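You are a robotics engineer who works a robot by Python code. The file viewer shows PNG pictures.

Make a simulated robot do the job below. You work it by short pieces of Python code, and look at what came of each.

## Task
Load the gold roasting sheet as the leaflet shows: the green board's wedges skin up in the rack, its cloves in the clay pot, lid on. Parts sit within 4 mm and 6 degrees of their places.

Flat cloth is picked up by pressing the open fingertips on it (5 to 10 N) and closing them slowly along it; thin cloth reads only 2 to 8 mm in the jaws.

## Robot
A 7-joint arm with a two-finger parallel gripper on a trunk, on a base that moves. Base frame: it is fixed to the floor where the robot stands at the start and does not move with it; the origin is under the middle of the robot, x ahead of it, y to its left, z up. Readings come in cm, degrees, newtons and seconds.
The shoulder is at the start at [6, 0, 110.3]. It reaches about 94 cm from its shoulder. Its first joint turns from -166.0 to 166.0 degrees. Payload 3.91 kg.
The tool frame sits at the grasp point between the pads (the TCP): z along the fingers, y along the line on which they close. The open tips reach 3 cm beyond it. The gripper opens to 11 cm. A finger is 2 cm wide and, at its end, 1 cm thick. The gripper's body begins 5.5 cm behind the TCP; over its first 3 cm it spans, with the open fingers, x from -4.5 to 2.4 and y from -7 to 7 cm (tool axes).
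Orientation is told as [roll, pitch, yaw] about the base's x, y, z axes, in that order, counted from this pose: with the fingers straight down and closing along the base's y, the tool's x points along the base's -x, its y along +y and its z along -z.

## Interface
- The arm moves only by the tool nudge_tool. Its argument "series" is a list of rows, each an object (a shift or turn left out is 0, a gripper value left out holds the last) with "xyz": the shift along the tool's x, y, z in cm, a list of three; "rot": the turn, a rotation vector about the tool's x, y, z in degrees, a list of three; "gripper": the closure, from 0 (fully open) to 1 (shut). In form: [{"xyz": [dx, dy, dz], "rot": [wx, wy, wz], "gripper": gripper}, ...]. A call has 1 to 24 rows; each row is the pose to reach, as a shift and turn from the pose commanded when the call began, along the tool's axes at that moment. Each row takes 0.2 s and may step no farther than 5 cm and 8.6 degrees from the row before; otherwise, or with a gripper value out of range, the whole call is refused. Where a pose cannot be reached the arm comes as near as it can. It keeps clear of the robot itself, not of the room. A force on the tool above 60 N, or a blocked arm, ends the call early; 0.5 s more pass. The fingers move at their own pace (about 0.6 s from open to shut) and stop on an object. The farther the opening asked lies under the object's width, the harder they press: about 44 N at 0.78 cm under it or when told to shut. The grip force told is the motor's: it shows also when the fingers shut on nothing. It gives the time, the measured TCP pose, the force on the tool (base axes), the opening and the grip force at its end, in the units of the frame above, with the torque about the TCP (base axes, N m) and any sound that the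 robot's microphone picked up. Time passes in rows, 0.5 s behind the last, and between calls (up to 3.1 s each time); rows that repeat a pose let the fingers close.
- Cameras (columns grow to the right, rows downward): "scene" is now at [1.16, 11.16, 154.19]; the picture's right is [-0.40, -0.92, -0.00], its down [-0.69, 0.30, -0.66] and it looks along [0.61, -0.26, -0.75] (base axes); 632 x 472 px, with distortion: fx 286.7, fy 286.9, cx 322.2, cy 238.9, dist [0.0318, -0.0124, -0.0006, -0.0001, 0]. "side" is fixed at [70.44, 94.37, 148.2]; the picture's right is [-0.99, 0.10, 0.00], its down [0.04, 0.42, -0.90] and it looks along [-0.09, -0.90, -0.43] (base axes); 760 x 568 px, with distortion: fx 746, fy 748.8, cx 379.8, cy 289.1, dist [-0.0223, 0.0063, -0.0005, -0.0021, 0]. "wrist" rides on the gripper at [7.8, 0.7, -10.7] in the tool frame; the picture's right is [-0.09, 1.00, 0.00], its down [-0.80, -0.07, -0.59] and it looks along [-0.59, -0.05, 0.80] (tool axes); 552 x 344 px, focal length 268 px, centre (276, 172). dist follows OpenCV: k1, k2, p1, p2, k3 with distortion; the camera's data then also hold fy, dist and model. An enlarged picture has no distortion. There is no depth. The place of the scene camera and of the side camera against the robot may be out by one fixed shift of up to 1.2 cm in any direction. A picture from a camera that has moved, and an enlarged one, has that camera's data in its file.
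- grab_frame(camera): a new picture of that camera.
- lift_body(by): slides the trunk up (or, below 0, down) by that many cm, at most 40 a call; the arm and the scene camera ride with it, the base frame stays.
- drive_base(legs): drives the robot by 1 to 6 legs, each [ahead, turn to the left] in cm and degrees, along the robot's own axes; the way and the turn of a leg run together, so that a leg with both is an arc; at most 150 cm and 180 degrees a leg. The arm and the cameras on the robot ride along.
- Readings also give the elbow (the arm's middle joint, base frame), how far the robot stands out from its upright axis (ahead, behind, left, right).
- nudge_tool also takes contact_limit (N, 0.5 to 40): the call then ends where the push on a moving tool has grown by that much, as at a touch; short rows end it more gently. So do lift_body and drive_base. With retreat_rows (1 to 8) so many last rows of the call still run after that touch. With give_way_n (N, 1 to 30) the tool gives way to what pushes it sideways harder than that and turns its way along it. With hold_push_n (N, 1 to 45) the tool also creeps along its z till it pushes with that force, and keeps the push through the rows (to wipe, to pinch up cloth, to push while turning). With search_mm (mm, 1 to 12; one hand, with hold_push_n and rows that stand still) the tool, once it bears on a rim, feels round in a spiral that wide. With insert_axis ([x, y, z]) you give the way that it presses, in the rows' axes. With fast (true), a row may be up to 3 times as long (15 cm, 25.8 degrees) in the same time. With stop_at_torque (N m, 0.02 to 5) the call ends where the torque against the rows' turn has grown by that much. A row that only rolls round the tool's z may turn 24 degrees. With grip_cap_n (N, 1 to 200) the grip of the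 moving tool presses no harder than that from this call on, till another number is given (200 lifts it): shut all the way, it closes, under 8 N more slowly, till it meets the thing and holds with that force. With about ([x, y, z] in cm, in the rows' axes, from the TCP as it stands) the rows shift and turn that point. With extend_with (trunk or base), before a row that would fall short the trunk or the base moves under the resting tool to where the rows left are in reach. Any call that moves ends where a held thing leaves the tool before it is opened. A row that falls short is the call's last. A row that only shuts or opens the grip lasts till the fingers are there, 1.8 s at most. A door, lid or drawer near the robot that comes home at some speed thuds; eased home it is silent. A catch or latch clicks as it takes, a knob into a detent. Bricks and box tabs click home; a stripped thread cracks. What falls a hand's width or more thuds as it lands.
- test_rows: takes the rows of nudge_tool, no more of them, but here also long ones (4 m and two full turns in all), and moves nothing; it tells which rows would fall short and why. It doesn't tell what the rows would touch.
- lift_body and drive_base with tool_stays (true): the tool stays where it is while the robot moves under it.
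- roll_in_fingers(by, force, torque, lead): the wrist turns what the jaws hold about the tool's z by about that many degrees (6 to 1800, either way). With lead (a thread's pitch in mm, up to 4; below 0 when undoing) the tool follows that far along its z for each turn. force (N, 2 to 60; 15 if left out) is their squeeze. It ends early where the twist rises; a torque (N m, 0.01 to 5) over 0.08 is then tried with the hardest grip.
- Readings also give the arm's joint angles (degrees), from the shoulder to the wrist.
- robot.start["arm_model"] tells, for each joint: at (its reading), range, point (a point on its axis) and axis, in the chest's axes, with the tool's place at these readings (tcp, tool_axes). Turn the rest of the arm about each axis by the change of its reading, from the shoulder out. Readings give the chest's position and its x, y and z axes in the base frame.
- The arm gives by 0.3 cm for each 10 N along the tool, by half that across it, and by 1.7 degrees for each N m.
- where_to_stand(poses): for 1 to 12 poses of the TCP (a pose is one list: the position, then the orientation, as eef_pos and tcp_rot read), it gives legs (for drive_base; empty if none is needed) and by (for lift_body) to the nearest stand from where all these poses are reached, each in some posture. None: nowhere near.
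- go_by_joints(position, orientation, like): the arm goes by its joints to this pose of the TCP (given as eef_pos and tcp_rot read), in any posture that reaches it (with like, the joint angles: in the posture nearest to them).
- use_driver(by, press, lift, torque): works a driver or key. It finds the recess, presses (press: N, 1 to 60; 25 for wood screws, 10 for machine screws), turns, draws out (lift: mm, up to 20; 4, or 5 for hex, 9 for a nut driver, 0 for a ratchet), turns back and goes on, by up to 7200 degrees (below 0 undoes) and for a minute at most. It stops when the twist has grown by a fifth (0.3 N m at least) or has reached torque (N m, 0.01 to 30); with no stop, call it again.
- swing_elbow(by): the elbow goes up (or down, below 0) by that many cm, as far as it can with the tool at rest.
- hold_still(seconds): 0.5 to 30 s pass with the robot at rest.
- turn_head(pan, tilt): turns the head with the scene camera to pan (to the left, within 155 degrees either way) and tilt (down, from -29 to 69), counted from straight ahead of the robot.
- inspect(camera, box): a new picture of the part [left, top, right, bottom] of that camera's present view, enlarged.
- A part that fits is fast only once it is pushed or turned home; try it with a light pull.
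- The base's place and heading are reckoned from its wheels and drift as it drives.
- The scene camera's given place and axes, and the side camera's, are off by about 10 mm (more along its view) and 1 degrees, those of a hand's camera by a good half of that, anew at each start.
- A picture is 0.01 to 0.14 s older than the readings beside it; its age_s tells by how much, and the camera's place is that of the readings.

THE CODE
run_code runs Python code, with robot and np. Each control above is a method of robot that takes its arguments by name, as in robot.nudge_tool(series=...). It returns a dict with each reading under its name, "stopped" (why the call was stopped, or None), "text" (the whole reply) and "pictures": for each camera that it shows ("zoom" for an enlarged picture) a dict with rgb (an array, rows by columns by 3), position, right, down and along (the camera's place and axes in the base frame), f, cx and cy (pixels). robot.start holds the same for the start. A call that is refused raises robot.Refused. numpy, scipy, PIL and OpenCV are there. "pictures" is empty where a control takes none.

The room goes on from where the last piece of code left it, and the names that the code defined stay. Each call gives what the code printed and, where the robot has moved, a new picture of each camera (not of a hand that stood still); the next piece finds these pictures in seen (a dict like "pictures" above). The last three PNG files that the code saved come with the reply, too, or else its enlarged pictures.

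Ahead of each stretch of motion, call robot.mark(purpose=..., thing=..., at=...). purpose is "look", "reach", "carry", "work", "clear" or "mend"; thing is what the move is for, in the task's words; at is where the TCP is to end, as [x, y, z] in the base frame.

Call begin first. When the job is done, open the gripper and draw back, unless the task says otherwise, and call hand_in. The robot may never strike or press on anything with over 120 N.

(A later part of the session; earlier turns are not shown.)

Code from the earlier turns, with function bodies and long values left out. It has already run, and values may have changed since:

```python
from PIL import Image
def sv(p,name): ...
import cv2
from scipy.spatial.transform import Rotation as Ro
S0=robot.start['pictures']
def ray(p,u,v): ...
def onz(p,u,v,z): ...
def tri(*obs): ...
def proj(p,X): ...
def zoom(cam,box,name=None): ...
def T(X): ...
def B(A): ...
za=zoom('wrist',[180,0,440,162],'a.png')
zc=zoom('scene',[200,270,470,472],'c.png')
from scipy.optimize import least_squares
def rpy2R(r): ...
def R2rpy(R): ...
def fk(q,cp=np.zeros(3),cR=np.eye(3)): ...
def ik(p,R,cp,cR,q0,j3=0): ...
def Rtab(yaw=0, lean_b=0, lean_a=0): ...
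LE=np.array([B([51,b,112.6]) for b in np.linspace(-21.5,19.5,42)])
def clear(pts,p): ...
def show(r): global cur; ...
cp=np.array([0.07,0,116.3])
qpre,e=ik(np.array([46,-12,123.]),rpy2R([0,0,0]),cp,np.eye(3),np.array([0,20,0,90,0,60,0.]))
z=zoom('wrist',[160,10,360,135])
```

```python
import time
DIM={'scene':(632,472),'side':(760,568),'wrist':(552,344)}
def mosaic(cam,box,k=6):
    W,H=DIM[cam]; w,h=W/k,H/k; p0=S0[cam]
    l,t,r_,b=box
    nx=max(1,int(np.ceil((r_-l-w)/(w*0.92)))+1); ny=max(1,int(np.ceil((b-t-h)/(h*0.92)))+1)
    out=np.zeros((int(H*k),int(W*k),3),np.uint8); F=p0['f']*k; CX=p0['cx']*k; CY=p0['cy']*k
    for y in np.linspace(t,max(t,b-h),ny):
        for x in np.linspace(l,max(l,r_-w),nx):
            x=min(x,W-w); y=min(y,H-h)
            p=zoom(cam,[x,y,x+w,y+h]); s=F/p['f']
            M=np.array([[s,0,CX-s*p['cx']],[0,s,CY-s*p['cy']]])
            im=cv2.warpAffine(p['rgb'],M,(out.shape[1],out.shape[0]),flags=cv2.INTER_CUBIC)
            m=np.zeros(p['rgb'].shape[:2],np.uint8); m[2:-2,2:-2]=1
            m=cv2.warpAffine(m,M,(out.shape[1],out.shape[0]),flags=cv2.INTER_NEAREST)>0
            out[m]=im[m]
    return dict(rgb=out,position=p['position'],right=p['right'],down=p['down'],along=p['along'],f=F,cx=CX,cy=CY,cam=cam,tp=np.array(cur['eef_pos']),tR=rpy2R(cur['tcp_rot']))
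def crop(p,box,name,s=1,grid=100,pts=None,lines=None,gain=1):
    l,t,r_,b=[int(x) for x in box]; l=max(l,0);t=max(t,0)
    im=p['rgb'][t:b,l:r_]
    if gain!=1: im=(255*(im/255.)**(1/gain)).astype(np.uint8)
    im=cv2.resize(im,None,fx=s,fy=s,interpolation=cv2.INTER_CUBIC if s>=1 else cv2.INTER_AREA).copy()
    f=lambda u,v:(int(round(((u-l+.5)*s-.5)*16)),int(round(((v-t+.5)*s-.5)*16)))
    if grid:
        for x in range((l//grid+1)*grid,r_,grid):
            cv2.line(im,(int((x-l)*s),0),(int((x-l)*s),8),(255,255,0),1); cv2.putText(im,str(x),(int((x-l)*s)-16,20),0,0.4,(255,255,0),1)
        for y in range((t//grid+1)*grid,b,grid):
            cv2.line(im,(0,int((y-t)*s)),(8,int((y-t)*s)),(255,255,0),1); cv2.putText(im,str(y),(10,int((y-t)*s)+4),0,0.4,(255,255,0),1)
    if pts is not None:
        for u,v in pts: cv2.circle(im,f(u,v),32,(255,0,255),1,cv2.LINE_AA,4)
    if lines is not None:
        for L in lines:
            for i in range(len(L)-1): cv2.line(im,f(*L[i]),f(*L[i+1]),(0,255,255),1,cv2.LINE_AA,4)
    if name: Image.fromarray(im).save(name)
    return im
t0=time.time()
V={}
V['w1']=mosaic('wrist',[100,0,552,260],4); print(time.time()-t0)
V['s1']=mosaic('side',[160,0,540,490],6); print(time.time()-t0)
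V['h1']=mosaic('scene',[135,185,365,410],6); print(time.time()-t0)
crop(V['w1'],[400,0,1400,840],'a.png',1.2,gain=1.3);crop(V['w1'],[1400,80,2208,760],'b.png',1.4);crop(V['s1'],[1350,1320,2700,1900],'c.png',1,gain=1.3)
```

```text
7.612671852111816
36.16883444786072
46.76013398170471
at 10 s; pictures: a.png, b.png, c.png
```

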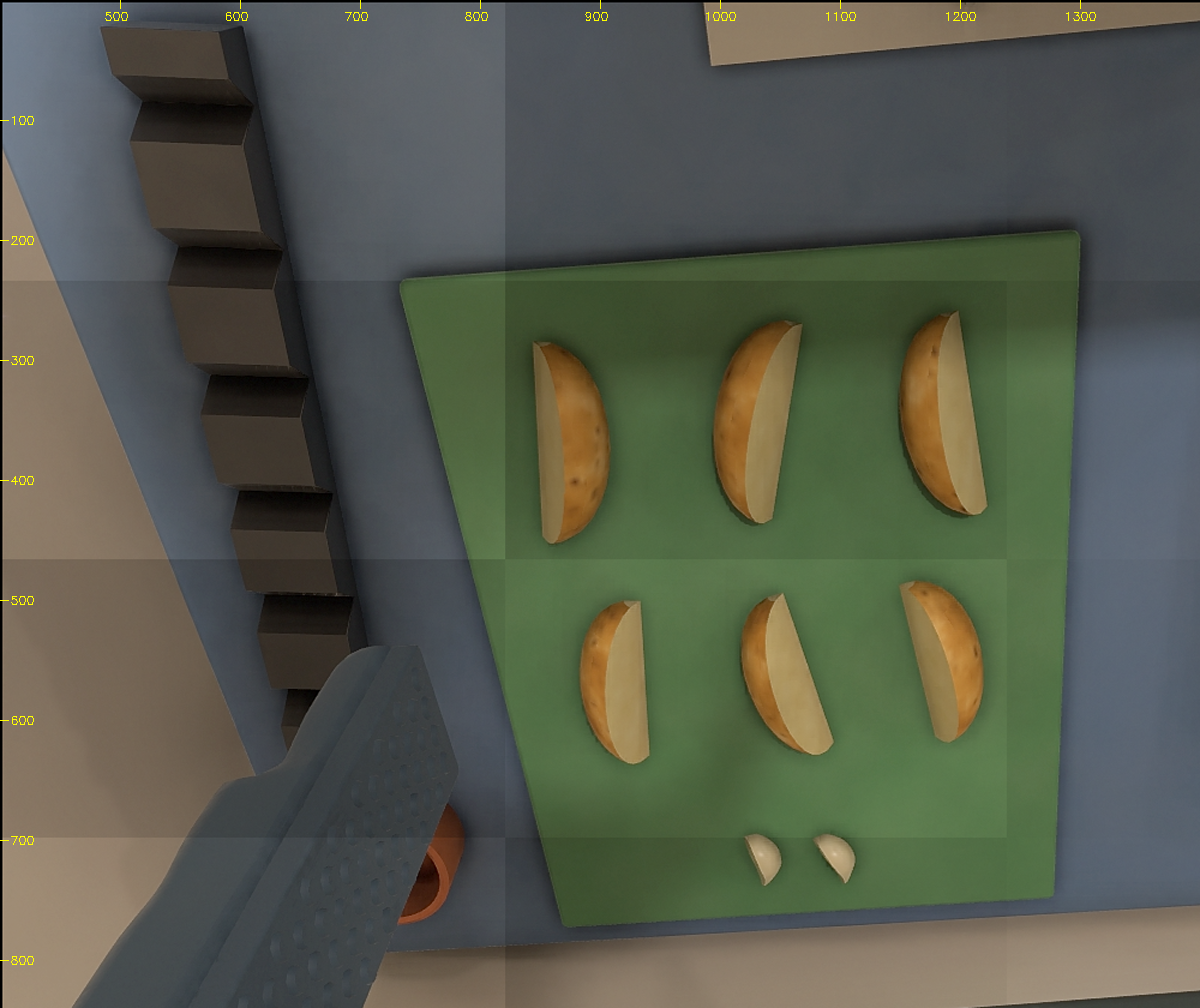

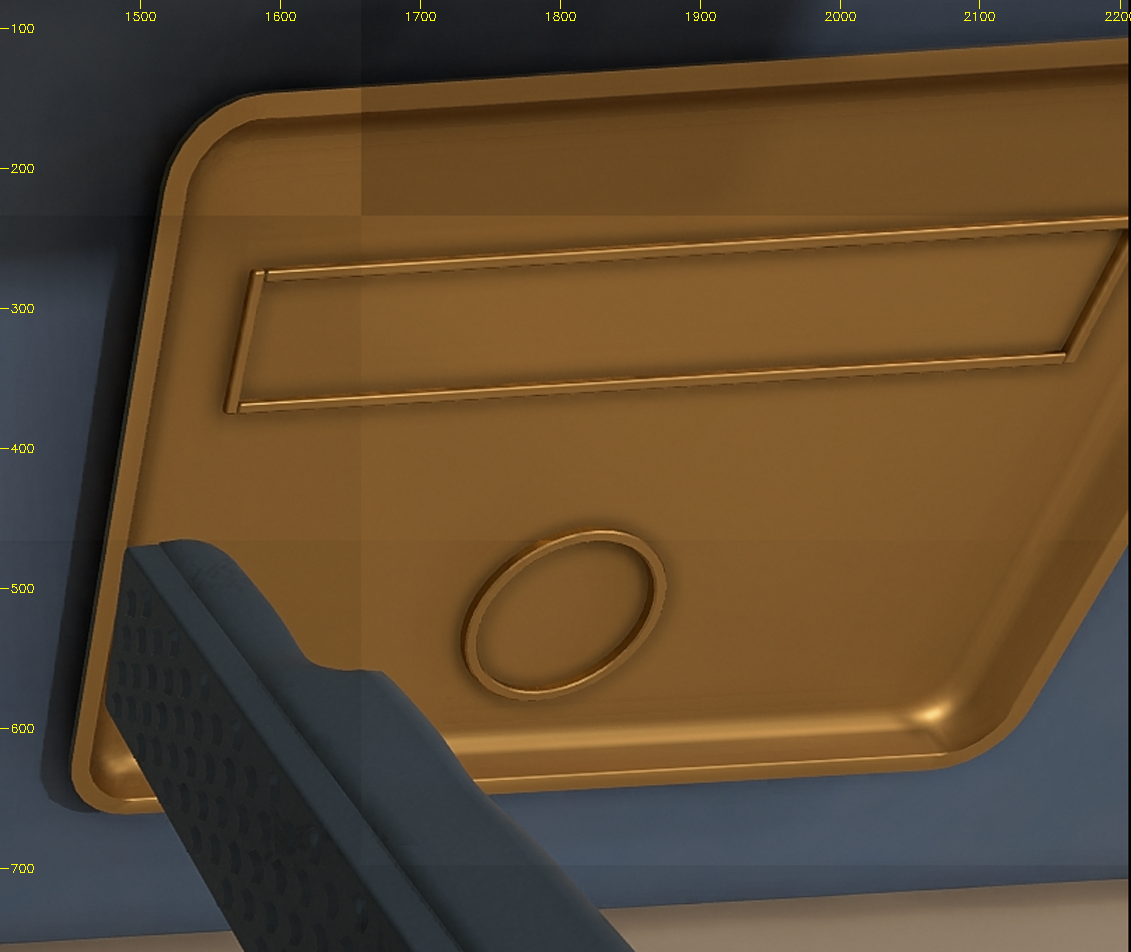

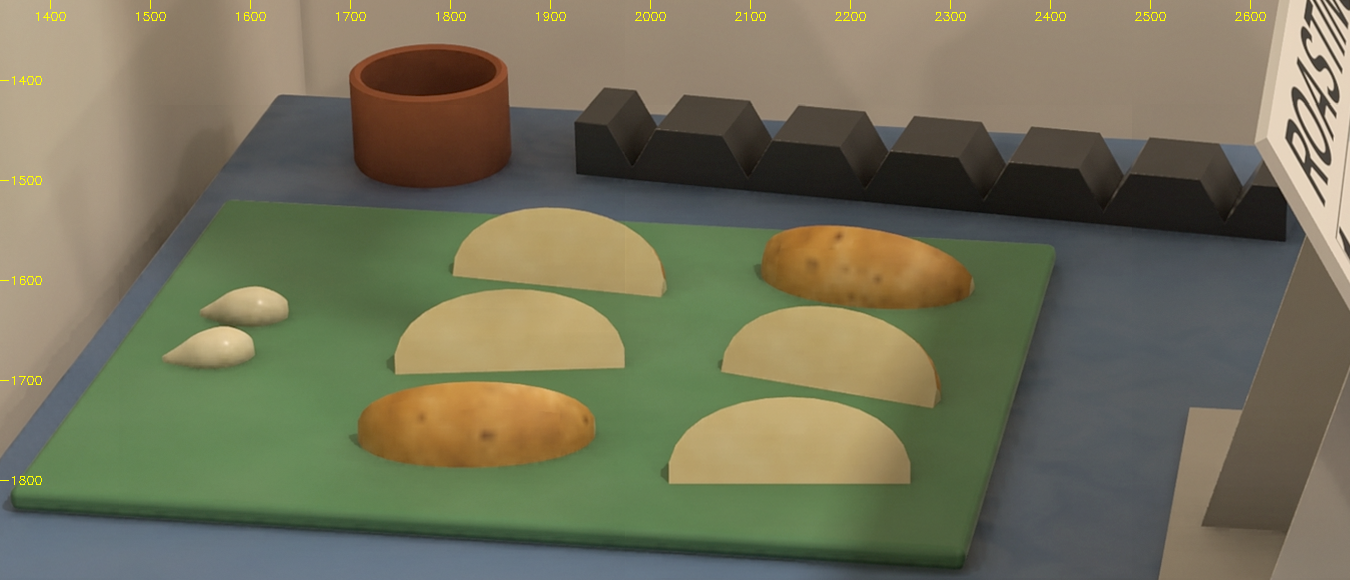

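```python
def tips(p,op):
    return np.array([p['tp']+p['tR']@np.array([x,y,3]) for y in (-op/2,op/2,op/2+1) for x in (1,-1)])
crop(V['s1'],[1300,2000,2200,2720],'a.png',1.5)
im1=crop(V['s1'],[2280,520,2580,820],None,2.5,50,pts=proj(V['s1'],tips(V['s1'],11)))
im2=crop(V['s1'],[2420,2570,2720,2870],None,2.5,50)
Image.fromarray(np.hstack([im1,im2])).save('b.png')
crop(V['h1'],[850,1150,2200,2300],'c.png',1,gain=1.3)
print(proj(V['w1'],tips(V['w1'],11)))
```

```text
[[ 709.47  529.82]
 [ 748.95  644.47]
 [1486.14  468.01]
 [1469.44  591.25]
 [1559.67  462.16]
 [1537.44  586.23]]
at 10 s; pictures: a.png, b.png, c.png
```

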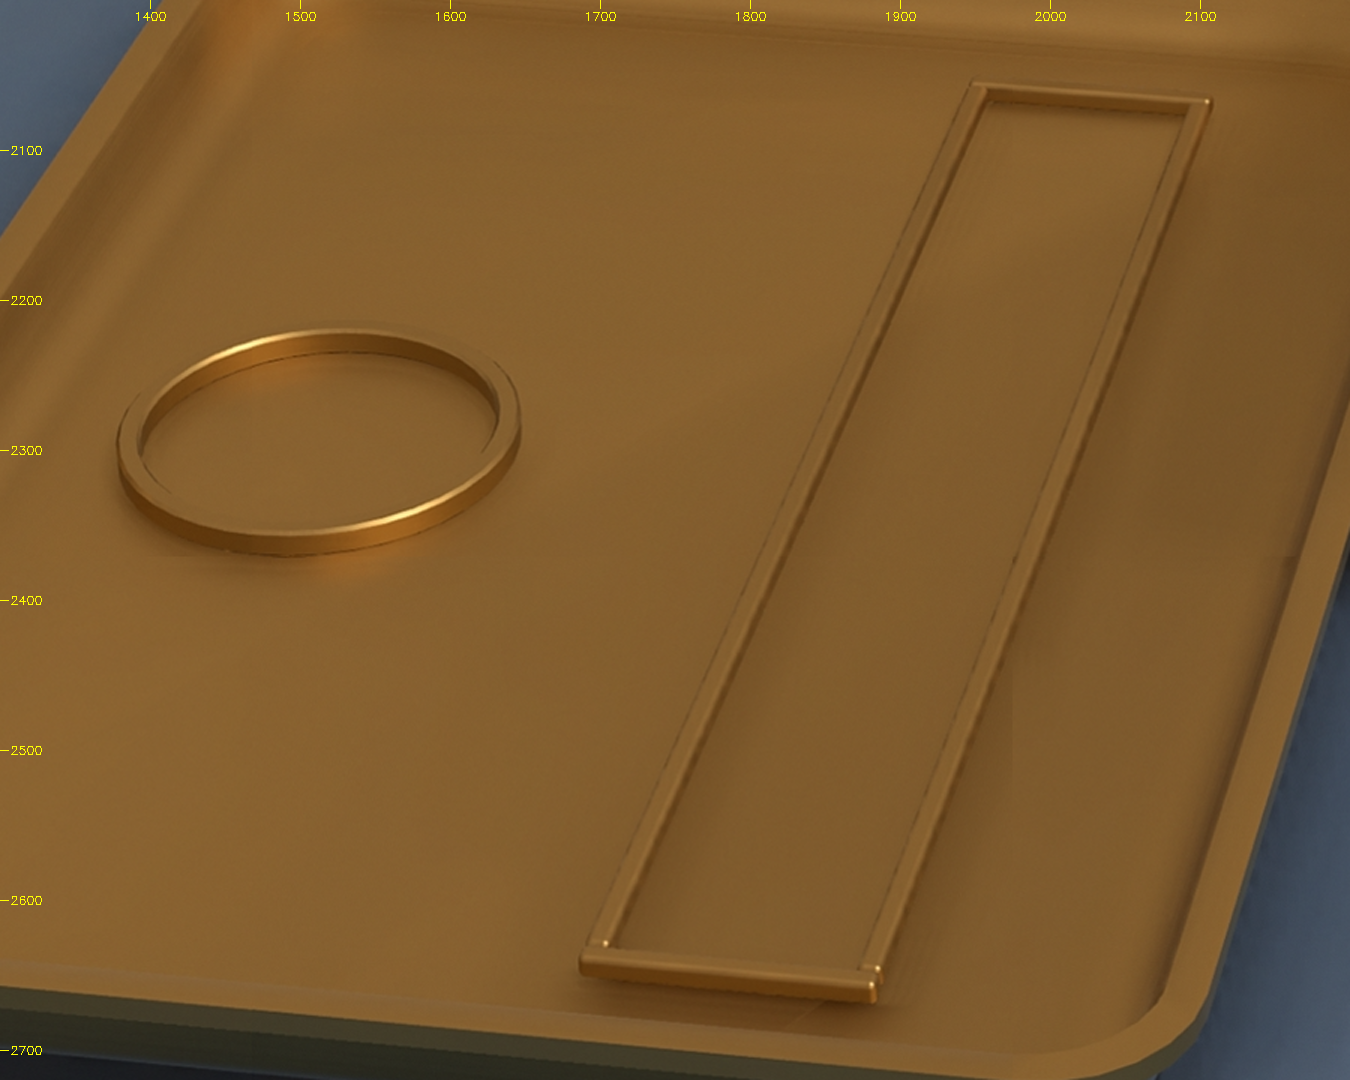

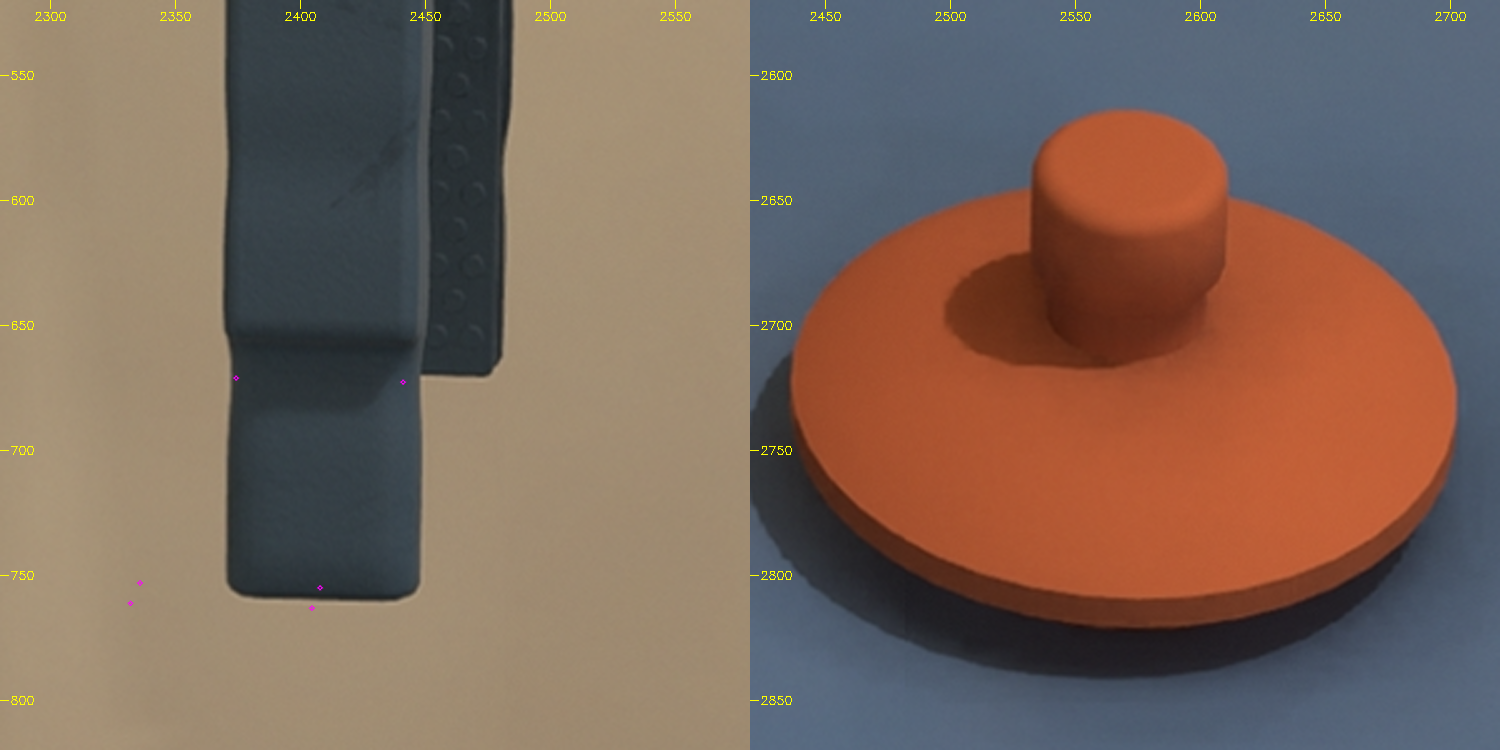

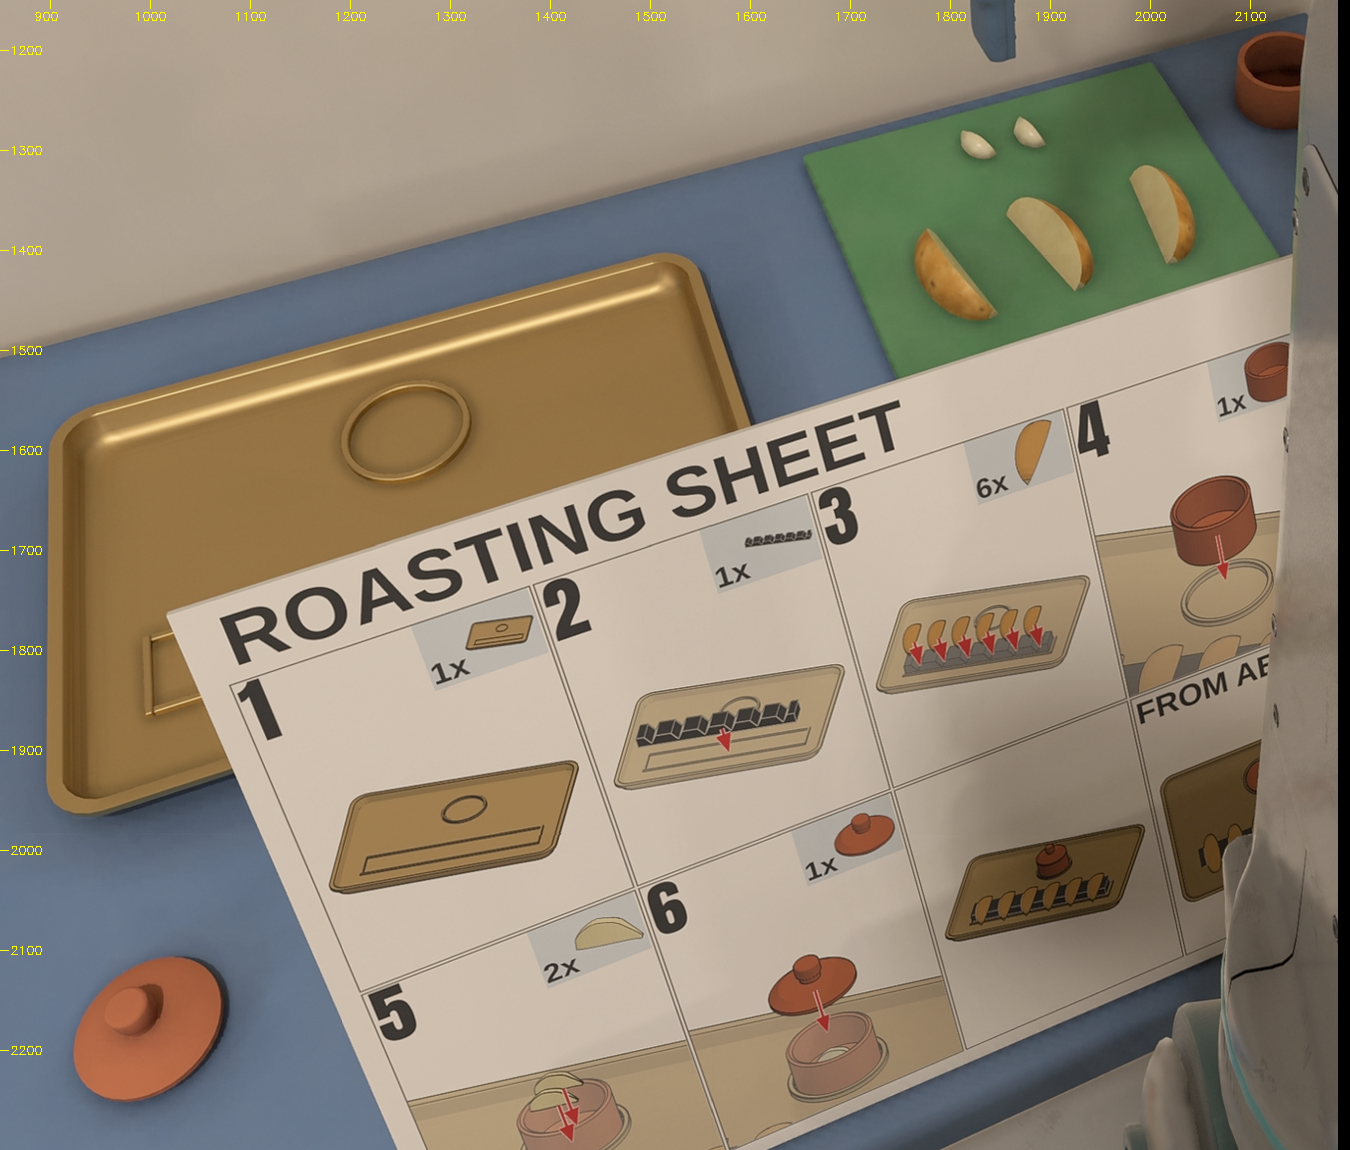

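```python
OBS=[];TOBS=[]
def add(view,off,s,**pts):
    for k,(u,v) in pts.items(): OBS.append((view,k,(u+.5)/s-.5+off[0],(v+.5)/s-.5+off[1]))
add('w1',(400,0),1.2,nL0=(959,311),nL1=(987,506),nM0=(802,324),nM1=(772,518),nR0=(533,344),nR1=(542,537),fR0=(640,601),fR1=(649,755),fM0=(783,593),fM1=(833,742),fL0=(900,585),fL1=(934,733),st=(711,66),
 t0nr=(101,27),t0nl=(221,32),t0fl=(228,79),t0fr=(112,74),t1nr=(130,141),t1nl=(244,145),t1fl=(263,232),t1fr=(153,228),t2nr=(168,286),t2nl=(274,289),t2fl=(290,367),t2fr=(188,363),
 t3nr=(201,414),t3nl=(301,417),t3fl=(315,486),t3fr=(219,483),t4nr=(231,530),t4nl=(325,532),t4fl=(337,594),t4fr=(246,592),t5nr=(258,633),t5nl=(347,634),t5fr=(272,688),cR1=(765,886),cL1=(846,884))
add('s1',(1350,1320),1,nL0=(910,484),nL1=(669,483),nM0=(934,407),nM1=(722,371),fR0=(662,296),fR1=(453,275),fM0=(625,367),fM1=(395,374),st=(1190,408),
 t6fr=(604,88),t6nr=(636,90),t6nl=(607,125),t6fl=(575,122),t5fr=(684,95),t5nr=(750,101),t5nl=(724,136),t5fl=(657,129),t4fr=(799,106),t4nr=(865,111),t4nl=(841,147),t4fl=(773,140),
 t3fr=(915,116),t3nr=(982,122),t3nl=(960,157),t3fl=(891,151),t2fr=(1032,127),t2nr=(1100,133),t2nl=(1080,169),t2fl=(1010,162),t1fr=(1150,138),t1nr=(1219,144),t1nl=(1201,180),t1fl=(1131,173),cR1=(200,311),cL1=(162,357))
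add('w1',(1400,80),1.4,Fnr=(257,274),Ffr=(232,408),Ffl=(1071,356),Fring=(565,614))
add('s1',(1300,2000),1.5,Ffr=(980,85),Fnr=(1203,101),Fnl=(868,978),Ffl=(595,952),Fring=(319.5,429.5))
add('h1',(850,1150),1,Ffl=(148,637),Fnl=(150,712),Fring=(405.5,429),knob=(127,1011),fM0=(1075,290),fM1=(1007,214),fR0=(1167,263),fR1=(1130,179),fL0=(998,314),cR1=(1020,117),cL1=(962,130))
add('s1',(0,0),1,knob=(2572,2636.4))
TOBS+=[('s1',(0,6.3,3),2409.2,759.6,2),('s1',(1,-5.5,3),2480.8,670.8,2),('w1',(.88,-5.5,3),748.3,538.3,6),('w1',(-.88,-5.5,3),781.7,641.7,6),('w1',(.88,5.5,3),1490.7,470.7,6),('w1',(-.88,5.5,3),1475,583.6,6)]
CAL={c:np.zeros(6) for c in DIM}; P={}; ZG={}; DV={}
def cam(p,cal=None,dv=None):
    d=(cal or CAL)[p['cam']]
    if dv is not None: d=d+dv
    M=np.array([p['right'],p['down'],p['along']]).T
    M2=M@Ro.from_rotvec(np.radians(d[3:])).as_matrix()
    q=dict(p); q['position']=np.array(p['position'])+M@d[:3]; q['right'],q['down'],q['along']=M2.T; return q
def C(v): return cam(V[v],None,DV.get(v))
def grp(k):
    if k[0]=='t': return 'racktop'
    if k[0]=='u': return 'racktop2'
    if k[0]=='F' : return 'frame'
    if k[0] in 'nf': return 'board'
def BA(verbose=True):
    names=sorted({o[1] for o in OBS}); gs=sorted({grp(k) for k in names}-{None}); cs=list(DIM)
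    wv=sorted({o[0] for o in OBS if o[0][0]=='w'})
    for k in names:
        if k not in P:
            ob=[(C(v),u,w) for v,n,u,w in OBS if n==k]; P[k]=tri(*ob)[0] if len(ob)>1 else onz(*ob[0],87)
    x0=np.r_[np.concatenate([CAL[c] for c in cs]),[87]*len(gs),np.zeros(6*len(wv)),np.concatenate([P[k] for k in names])]
    views=sorted({o[0] for o in OBS}|{o[0] for o in TOBS})
    idx={v:([names.index(o[1]) for o in OBS if o[0]==v],np.array([o[2:] for o in OBS if o[0]==v])) for v in views}
    pri={'scene':[1,1,1.3,1,1,1],'side':[1.5,1.5,2,1.3,1.3,1.3],'wrist':[.5,.5,.6,.6,.6,.6]}
    def un(x):
        n=18+len(gs)
        return {c:x[6*i:6*i+6] for i,c in enumerate(cs)},dict(zip(gs,x[18:n])),dict(zip(wv,x[n:n+6*len(wv)].reshape(-1,6))),x[n+6*len(wv):].reshape(-1,3)
    def f(x,rep=False):
        cal,zg,dv,X=un(x); r=[]; cc={v:cam(V[v],cal,dv.get(v)) for v in views}
        for v in views:
            i,uv=idx[v]
            if len(i):
                e=proj(cc[v],X[i])-uv; r.append(e.ravel()/1.2)
                if rep: print(v,'rms',np.sqrt((e**2).mean()).round(2),[(names[j],ee.round(1)) for j,ee in zip(i,e) if np.abs(ee).max()>2.5])
        for v,t,u,w,s in TOBS:
            e=proj(cam(V[v],cal),V[v]['tp']+V[v]['tR']@np.array(t))[0]-[u,w]; r.append(e/s)
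            if rep: print('  tool',v,t,e)
        for c in cs: r.append(cal[c]/pri[c])
        for v in wv: r.append(dv[v]/np.array([.04,.04,.04,.07,.07,.07]))
        r.append([(X[i,2]-zg[grp(k)])/0.02 for i,k in enumerate(names) if grp(k)])
        return np.concatenate(r)
    s=least_squares(f,x0,loss='soft_l1',f_scale=2)
    cal,zg,dv,X=un(s.x); CAL.update(cal); ZG.update(zg); DV.update(dv); P.update(dict(zip(names,X)))
    if verbose:
        f(s.x,True); sd_=np.sqrt(np.diag(np.linalg.pinv(s.jac.T@s.jac)))
        for i,c in enumerate(cs): print(c,CAL[c],'+-',sd_[6*i:6*i+6])
        print(ZG,sd_[18:18+len(gs)]); print(DV)
BA()
for k in P: print(k,T(P[k]),end='; ')
```

```text
h1 rms 0.56 []
s1 rms 0.37 []
w1 rms 0.33 []
  tool s1 (0, 6.3, 3) [-0.07  0.06]
  tool s1 (1, -5.5, 3) [ 0.   -0.43]
  tool w1 (0.88, -5.5, 3) [0.15 1.41]
  tool w1 (-0.88, -5.5, 3) [-1.71 -4.89]
  tool w1 (0.88, 5.5, 3) [-0.48  5.49]
  tool w1 (-0.88, 5.5, 3) [ 1.22 -3.34]
scene [ 0.02 -0.23 -1.04  0.68  0.77 -0.24] +- [0.61 0.54 0.49 0.3  0.36 0.24]
side [-0.46 -0.44  1.98 -0.01 -0.29  0.03] +- [0.56 0.31 1.07 0.13 0.24 0.15]
wrist [-0.4   0.13 -0.64  0.14  0.25  0.41] +- [0.08 0.08 0.11 0.18 0.21 0.22]
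{'board': np.float64(87.14475688372433), 'frame': np.float64(86.96903167179549), 'racktop': np.float64(88.39871711221858)} [0.3  0.3  0.31]
{'w1': array([-0.  ,  0.  , -0.  , -0.  ,  0.01,  0.  ])}
Ffl [71.27 27.15 86.96]; Ffr [70.95  0.61 86.97]; Fnl [67.08 27.26 86.97]; Fnr [66.76  0.62 86.96]; Fring [79.51 13.81 86.98]; cL1 [ 90.26 -21.69  87.26]; cR1 [ 90.1  -25.51  87.22]; fL0 [ 75.18 -18.43  87.14]; fL1 [ 82.3  -17.3   87.14]; fM0 [ 75.17 -23.16  87.15]; fM1 [ 82.45 -21.69  87.14]; fR0 [ 75.09 -28.95  87.15]; fR1 [ 82.46 -29.77  87.14]; knob [51.65 27.95 89.45]; nL0 [ 64.77 -15.89  87.14]; nL1 [ 72.11 -14.95  87.14]; nM0 [ 64.8  -21.46  87.15]; nM1 [ 71.97 -23.27  87.15]; nR0 [ 64.8  -31.06  87.14]; nR1 [ 72.06 -32.28  87.14]; st [ 56.79 -23.66  86.6 ]; t0fl [ 55.9  -38.42  88.4 ]; t0fr [ 55.51 -41.92  88.4 ]; t0nl [ 54.67 -38.2   88.4 ]; t0nr [ 54.29 -41.75  88.4 ]; t1fl [ 60.24 -38.84  88.4 ]; t1fr [ 59.88 -42.37  88.4 ]; t1nl [ 57.72 -38.57  88.4 ]; t1nr [ 57.36 -42.11  88.4 ]; t2fl [ 64.59 -39.37  88.4 ]; t2fr [ 64.2  -42.85  88.4 ]; t2nl [ 62.04 -39.06  88.4 ]; t2nr [ 61.69 -42.58  88.4 ]; t3fl [ 68.9  -39.86  88.4 ]; t3fr [ 68.53 -43.33  88.4 ]; t3nl [ 66.37 -39.56  88.4 ]; t3nr [ 66.02 -43.06  88.4 ]; t4fl [ 73.24 -40.38  88.4 ]; t4fr [ 72.88 -43.85  88.4 ]; t4nl [ 70.71 -40.05  88.4 ]; t4nr [ 70.38 -43.55  88.4 ]; t5fl [ 77.55 -40.84  88.4 ]; t5fr [ 77.21 -44.3   88.4 ]; t5nl [ 75.03 -40.52  88.4 ]; t5nr [ 74.71 -44.02  88.4 ]; t6fl [ 80.62 -41.12  88.4 ]; t6fr [ 80.28 -44.61  88.4 ]; t6nl [ 79.42 -40.99  88.4 ]; t6nr [ 79.07 -44.57  88.4 ];
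at 10 s; pictures: none, as the robot has not moved
```

```python
from scipy.spatial.transform import Slerp
from scipy.ndimage import gaussian_filter1d
def pose(): return np.array(cur['eef_pos'],float),rpy2R(cur['tcp_rot'])
def G(op): return float(np.clip(1-op/11.,0,1))
GC=[0.]
def plan(wps,v=4.2,w=7.5,blend=2.5,ramp=2.0):
    """wps: list of (p,R,g or None); returns world samples"""
    p0,R0=pose(); ps=[p0];Rs=[R0];gs=[GC[0]]
    for p,R,g in wps: ps.append(np.array(p,float));Rs.append(R if R is not None else Rs[-1]);gs.append(gs[-1] if g is None else g)
    d=[max(np.linalg.norm(ps[i+1]-ps[i])/v,np.degrees(Ro.from_matrix(Rs[i+1]@Rs[i].T).magnitude())/w,1e-3) for i in range(len(wps))]
    s=np.r_[0,np.cumsum(d)];L=s[-1];N=600;u=np.linspace(0,L,N)
    Pp=np.stack([np.interp(u,s,[p[k] for p in ps]) for k in range(3)],1)
    Rv=(Ro.from_matrix(R0).inv()*Slerp(s,Ro.from_matrix(Rs))(u)).as_rotvec()
    A=np.c_[Pp,Rv,np.interp(u,s,gs)]
    if len(wps)>1 and blend>0:
        E=np.vstack([2*A[0]-A[:0:-1],A,2*A[-1]-A[-2::-1]])
        A=gaussian_filter1d(E,blend/v/L*N*0.6,axis=0)[N-1:2*N-1]
    n=max(2,int(np.ceil(L+ramp))); rp=min(n-L,n/2); t=np.linspace(0,n,2001)
    vel=np.minimum(1,np.minimum(t,n-t)/rp); c=np.cumsum(vel); c=c/c[-1]*L
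    us=np.interp(np.arange(1,n+1),t,c); us[-1]=L
    S=np.stack([np.interp(us,u,A[:,k]) for k in range(7)],1)
    return [(x[:3],R0@Ro.from_rotvec(x[3:6]).as_matrix(),float(np.clip(x[6],0,1))) for x in S]
def rows_of(S):
    p0,R0=pose()
    return [{'xyz':[float(a) for a in R0.T@(p-p0)],'rot':[float(a) for a in Ro.from_matrix(R0.T@R).as_rotvec(degrees=True)],'gripper':g} for p,R,g in S]
def check(S,pr=True):
    cp=np.array(cur['chest position']);cR=np.array(cur['chest axes']).T;q=np.array(cur['joint angles'],float);j3=q[2];cl=[];hc=[]
    hand=np.array([[x,y,z] for x in(-4.5,2.4) for y in(-7,0,7) for z in(-5.5,-11)]+[[10,0.7,-12],[0,7,3],[0,-7,3]])
    for p,R,g in S:
        q,e=ik(p,R,cp,cR,q,j3);a,b,pts=fk(q,cp,cR);cl.append(clear(pts,a)); hc.append(np.min(np.linalg.norm((p+hand@R.T)[:,None]-LE[None],axis=2)))
    print(len(S),'rows; arm clear',np.round(min(cl),1),'hand clear',np.round(min(hc),1),'q end',q.round(0),'e',round(e,2),'|',robot.test_rows(series=rows_of(S)[:24])['text'])
def run(S,**kw):
    r=robot.nudge_tool(series=rows_of(S),**kw); GC[0]=S[-1][2]; show(r); return r
LE=np.array([B([52,b,113]) for b in np.linspace(-23,19,43)])
def rackfit(pre='t'):
    # model coordinates along / across
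    M=[];X=[]
    for k in P:
        if k[0]==pre and len(k)==4:
            i=int(k[1]); s=(i-3)*4.35+(1.26 if k[2]=='f' else -1.26)
            if (i,k[2]) in((0,'n'),(6,'f')): continue
            M.append([s,1.75 if k[3]=='l' else -1.75]);X.append(T(P[k])[:2])
    M=np.array(M)@[1,1j];X=np.array(X)@[1,1j]
    a=np.vdot(M-M.mean(),X-X.mean())/np.vdot(M-M.mean(),M-M.mean());c=X.mean()-a*M.mean()
    return np.array([c.real,c.imag]),np.degrees(np.angle(a)),abs(a)
rc,ra,rs=rackfit();print(rc,ra,rs)
S=plan([(B([rc[0]-1,rc[1]+2,104]),Rtab(ra),G(6.2)),(B([rc[0],rc[1],96]),None,None)],blend=4);check(S)
robot.mark(purpose='reach',thing='rack',at=list(B([rc[0],rc[1],90.1])))
run(S)
```

```text
[ 67.47 -41.46] -6.359307499390317 1.0033309599996343
11 rows; arm clear 11.3 hand clear 10.2 q end [ 36.  48.  -0.  88.  -0.  44. -28.] e 0.0 | every row is in reach
stop None | T [ 67.53 -41.41  95.99] rot [0.3, 0.0, -19.9] F [0.5, 0.1, 0.3] open 6.29 0.0 
   q [32.9, 47.8, -4.5, 88.2, 5.1, 44.3, -32.2] elbowT [ 46.04 -24.92 139.04] chest [11.66, -11.83, 116.35] t 12.9 {}
at 13 s; pictures: scene, wrist, side
```

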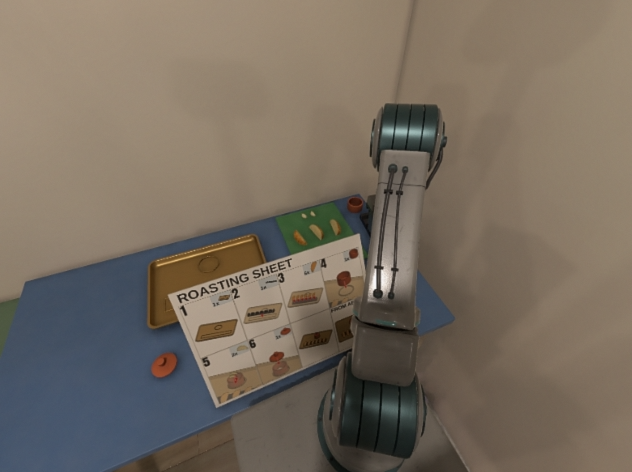

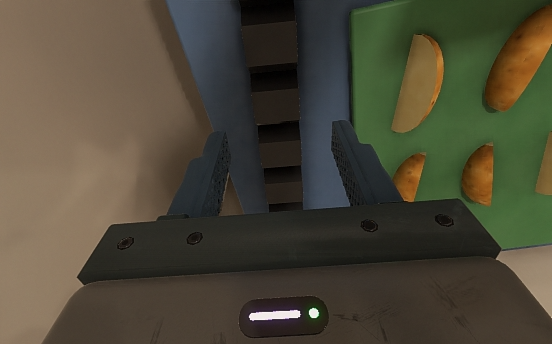

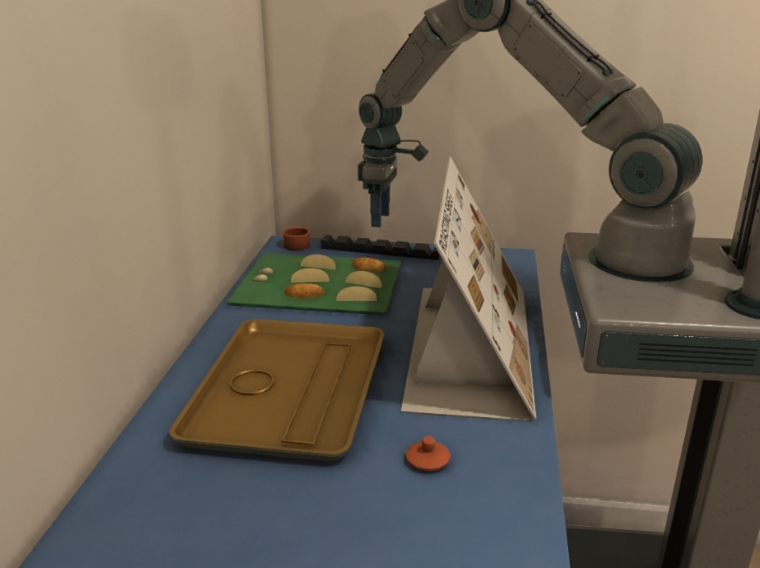

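```python
V['w2']=mosaic('wrist',[190,0,552,215],3)
V['s2']=mosaic('side',[320,170,440,260],6)
allp=lambda v:proj(C(v),np.array(list(P.values())))
crop(V['w2'],[600,0,1100,650],'a.png',1.8,gain=2.2,pts=allp('w2'))
crop(V['w2'],[1130,0,1656,650],'b.png',1.8,gain=1.3,pts=allp('w2'))
crop(V['s2'],[2130,1200,2430,1500],'c.png',2.5,50,gain=1.4,pts=proj(C('s2'),tips(V['s2'],6.29)))
print(proj(C('s2'),tips(V['s2'],6.29)))
```

```text
[[2332.84 1309.59]
 [2278.92 1305.09]
 [2290.32 1368.57]
 [2234.61 1363.74]
 [2283.28 1378.33]
 [2227.27 1373.45]]
at 13 s; pictures: a.png, b.png, c.png
```

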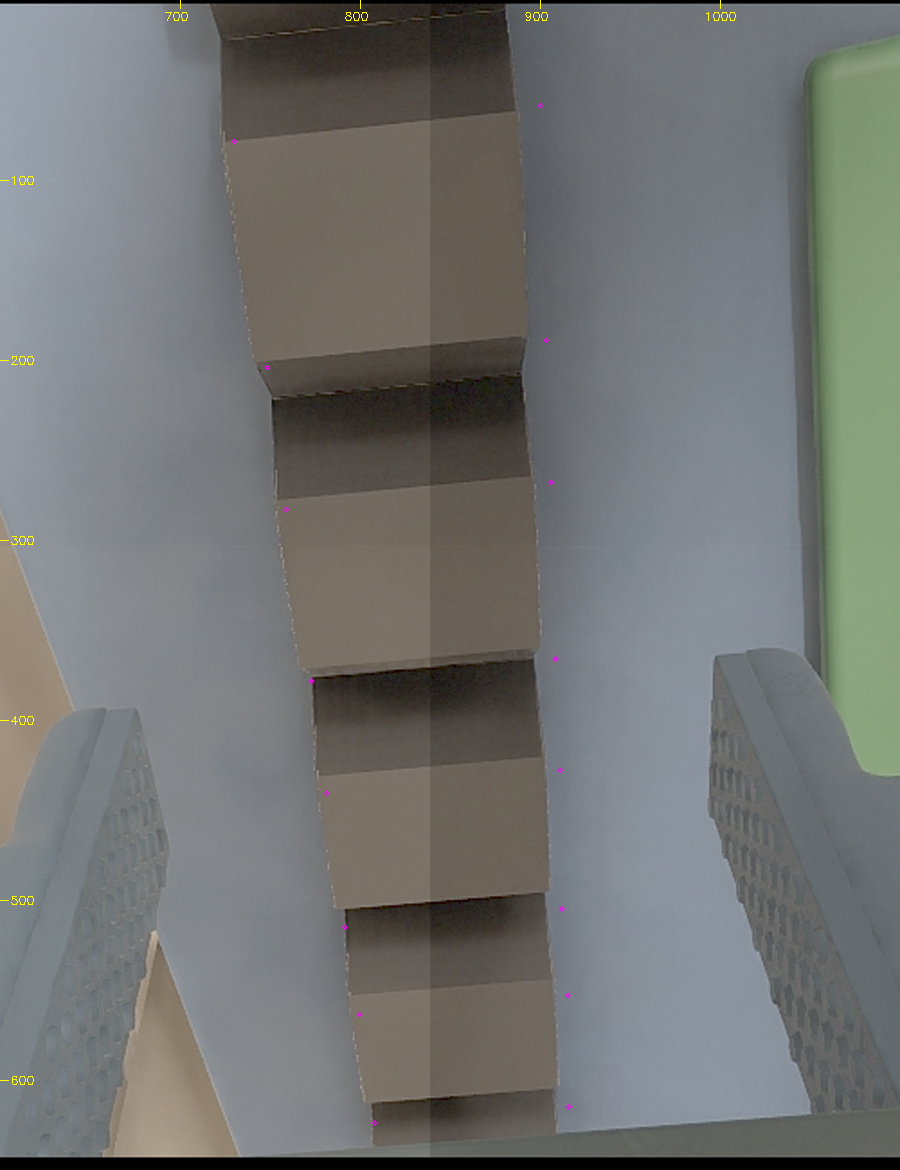

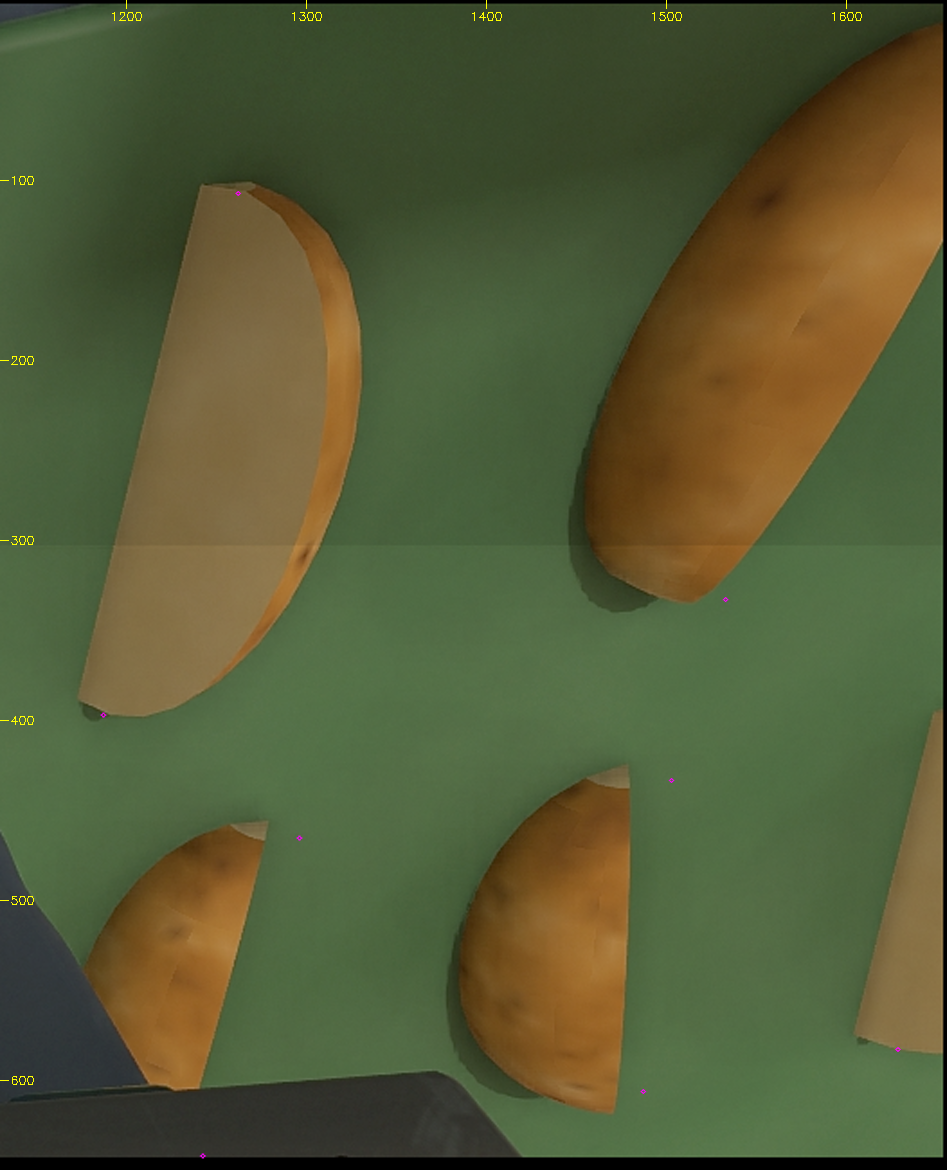

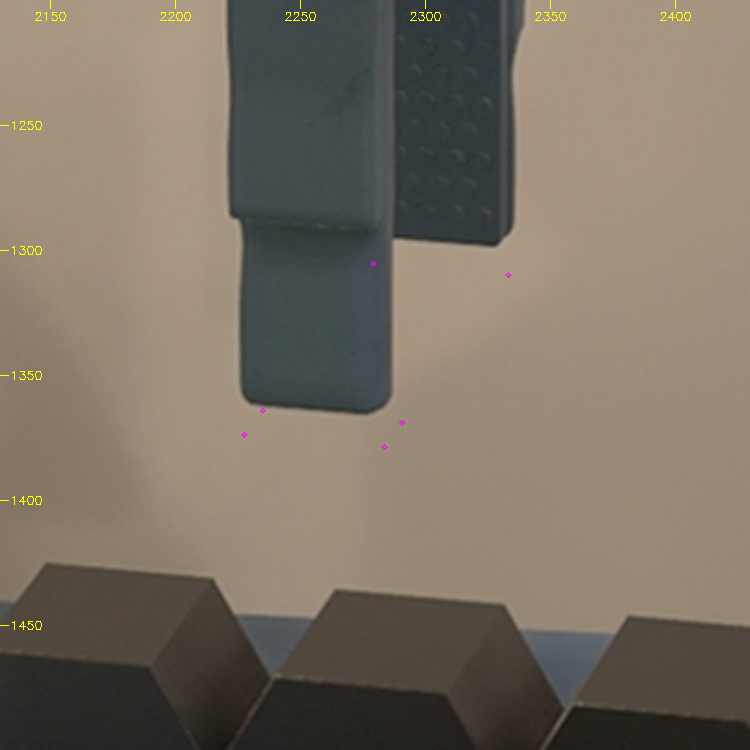

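```python
add('w2',(600,0),1.8,t2nr=(223,143),t2nl=(518,111),t2fr=(255,363),t2fl=(526,336),t3nr=(276,501),t3nl=(533,476),t3fr=(302,669),t3fl=(540,649),t4nr=(318,776),t4nl=(545,757),t4fr=(336,909),t4fl=(549,892),t5nr=(350,995),t5nl=(554,979),t5fr=(365,1103),t5fl=(558,1088))
add('w2',(1130,0),1.8,nR0=(201,184),nR1=(78,700),fR0=(268,821),fM0=(629,764),fL1=(855,1034))
TOBS+=[('s2',(0,3.145+.8,3),2130+312/2.5,1200+409/2.5,2),('s2',(1,-3.145,3),2130+513/2.5,1200+247/2.5,2),
 ('w2',(.88,-3.145,3),600+136/1.8,709/1.8,5),('w2',(.88,3.145,3),600+715/1.8,657/1.8,5)]
BA()
print(rackfit())
for k in P:
    if k[0]!='t': print(k,T(P[k]),end='; ')
```

```text
h1 rms 0.63 []
s1 rms 0.41 []
w1 rms 0.46 []
w2 rms 0.37 []
  tool s1 (0, 6.3, 3) [ 0.3  -1.35]
  tool s1 (1, -5.5, 3) [-0.72 -0.63]
  tool w1 (0.88, -5.5, 3) [4.89 0.95]
  tool w1 (-0.88, -5.5, 3) [ 2.2  -6.74]
  tool w1 (0.88, 5.5, 3) [-8.58  5.38]
  tool w1 (-0.88, 5.5, 3) [-6.2  -5.22]
  tool s2 (0, 3.9450000000000003, 3) [ 3.68 -0.98]
  tool s2 (1, -3.145, 3) [-1.62  0.66]
  tool w2 (0.88, -3.145, 3) [ 7.88 -0.76]
  tool w2 (0.88, 3.145, 3) [1.34 0.78]
scene [ 0.05 -0.18 -2.2   0.55  0.65 -0.22] +- [0.59 0.48 0.24 0.27 0.33 0.18]
side [-0.51 -0.07 -0.31 -0.09 -0.28 -0.05] +- [0.32 0.24 0.31 0.09 0.12 0.12]
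wrist [-0.45  0.19 -0.92  0.18  0.42  0.5 ] +- [0.06 0.07 0.07 0.15 0.12 0.15]
{'board': np.float64(86.56402350152223), 'frame': np.float64(86.4521787979358), 'racktop': np.float64(87.84477987996179)} [0.07 0.09 0.06]
{'w1': array([ 0.01, -0.02,  0.01,  0.04,  0.01, -0.02]), 'w2': array([-0.02,  0.03, -0.04, -0.05, -0.01,  0.02])}
(array([ 67.54, -41.64]), np.float64(-6.208675436199916), np.float64(1.0183202249336845))
Ffl [71.37 28.13 86.45]; Ffr [71.06  1.12 86.45]; Fnl [67.12 28.21 86.45]; Fnr [66.81  1.13 86.44]; Fring [79.76 14.55 86.46]; cL1 [ 90.7  -21.55  86.66]; cR1 [ 90.54 -25.43  86.63]; fL0 [ 75.38 -18.26  86.56]; fL1 [ 82.67 -17.11  86.56]; fM0 [ 75.36 -23.08  86.56]; fM1 [ 82.76 -21.56  86.56]; fR0 [ 75.27 -28.94  86.57]; fR1 [ 82.77 -29.76  86.56]; knob [51.43 28.91 89.  ]; nL0 [ 64.79 -15.69  86.57]; nL1 [ 72.26 -14.72  86.57]; nM0 [ 64.82 -21.35  86.57]; nM1 [ 72.12 -23.18  86.57]; nR0 [ 64.75 -31.09  86.56]; nR1 [ 72.18 -32.3   86.57]; st [ 56.68 -23.59  86.03];
at 13 s; pictures: none, as the robot has not moved
```

```python
rc,ra,rs=rackfit()
S=plan([(B([rc[0],rc[1],89.55]),Rtab(ra),None)],v=2.2)
S+=[(S[-1][0],S[-1][1],1.0)]
run(S,grip_cap_n=35)
V['w3']=mosaic('wrist',[190,0,552,215],3)
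crop(V['w3'],[600,0,1100,650],'a.png',1.8,gain=2.2,pts=allp('w3'))
```

```text
stop None | T [ 67.48 -41.73  89.57] rot [-0.1, 0.0, -19.9] F [0.2, 0.8, 0.0] open 3.58 35.6 
   q [33.3, 54.7, -4.1, 87.3, 5.2, 38.1, -32.4] elbowT [ 47.94 -26.46 135.09] chest [11.67, -11.83, 116.35] t 15.4 {}
at 15 s; pictures: scene, wrist, side, a.png
```

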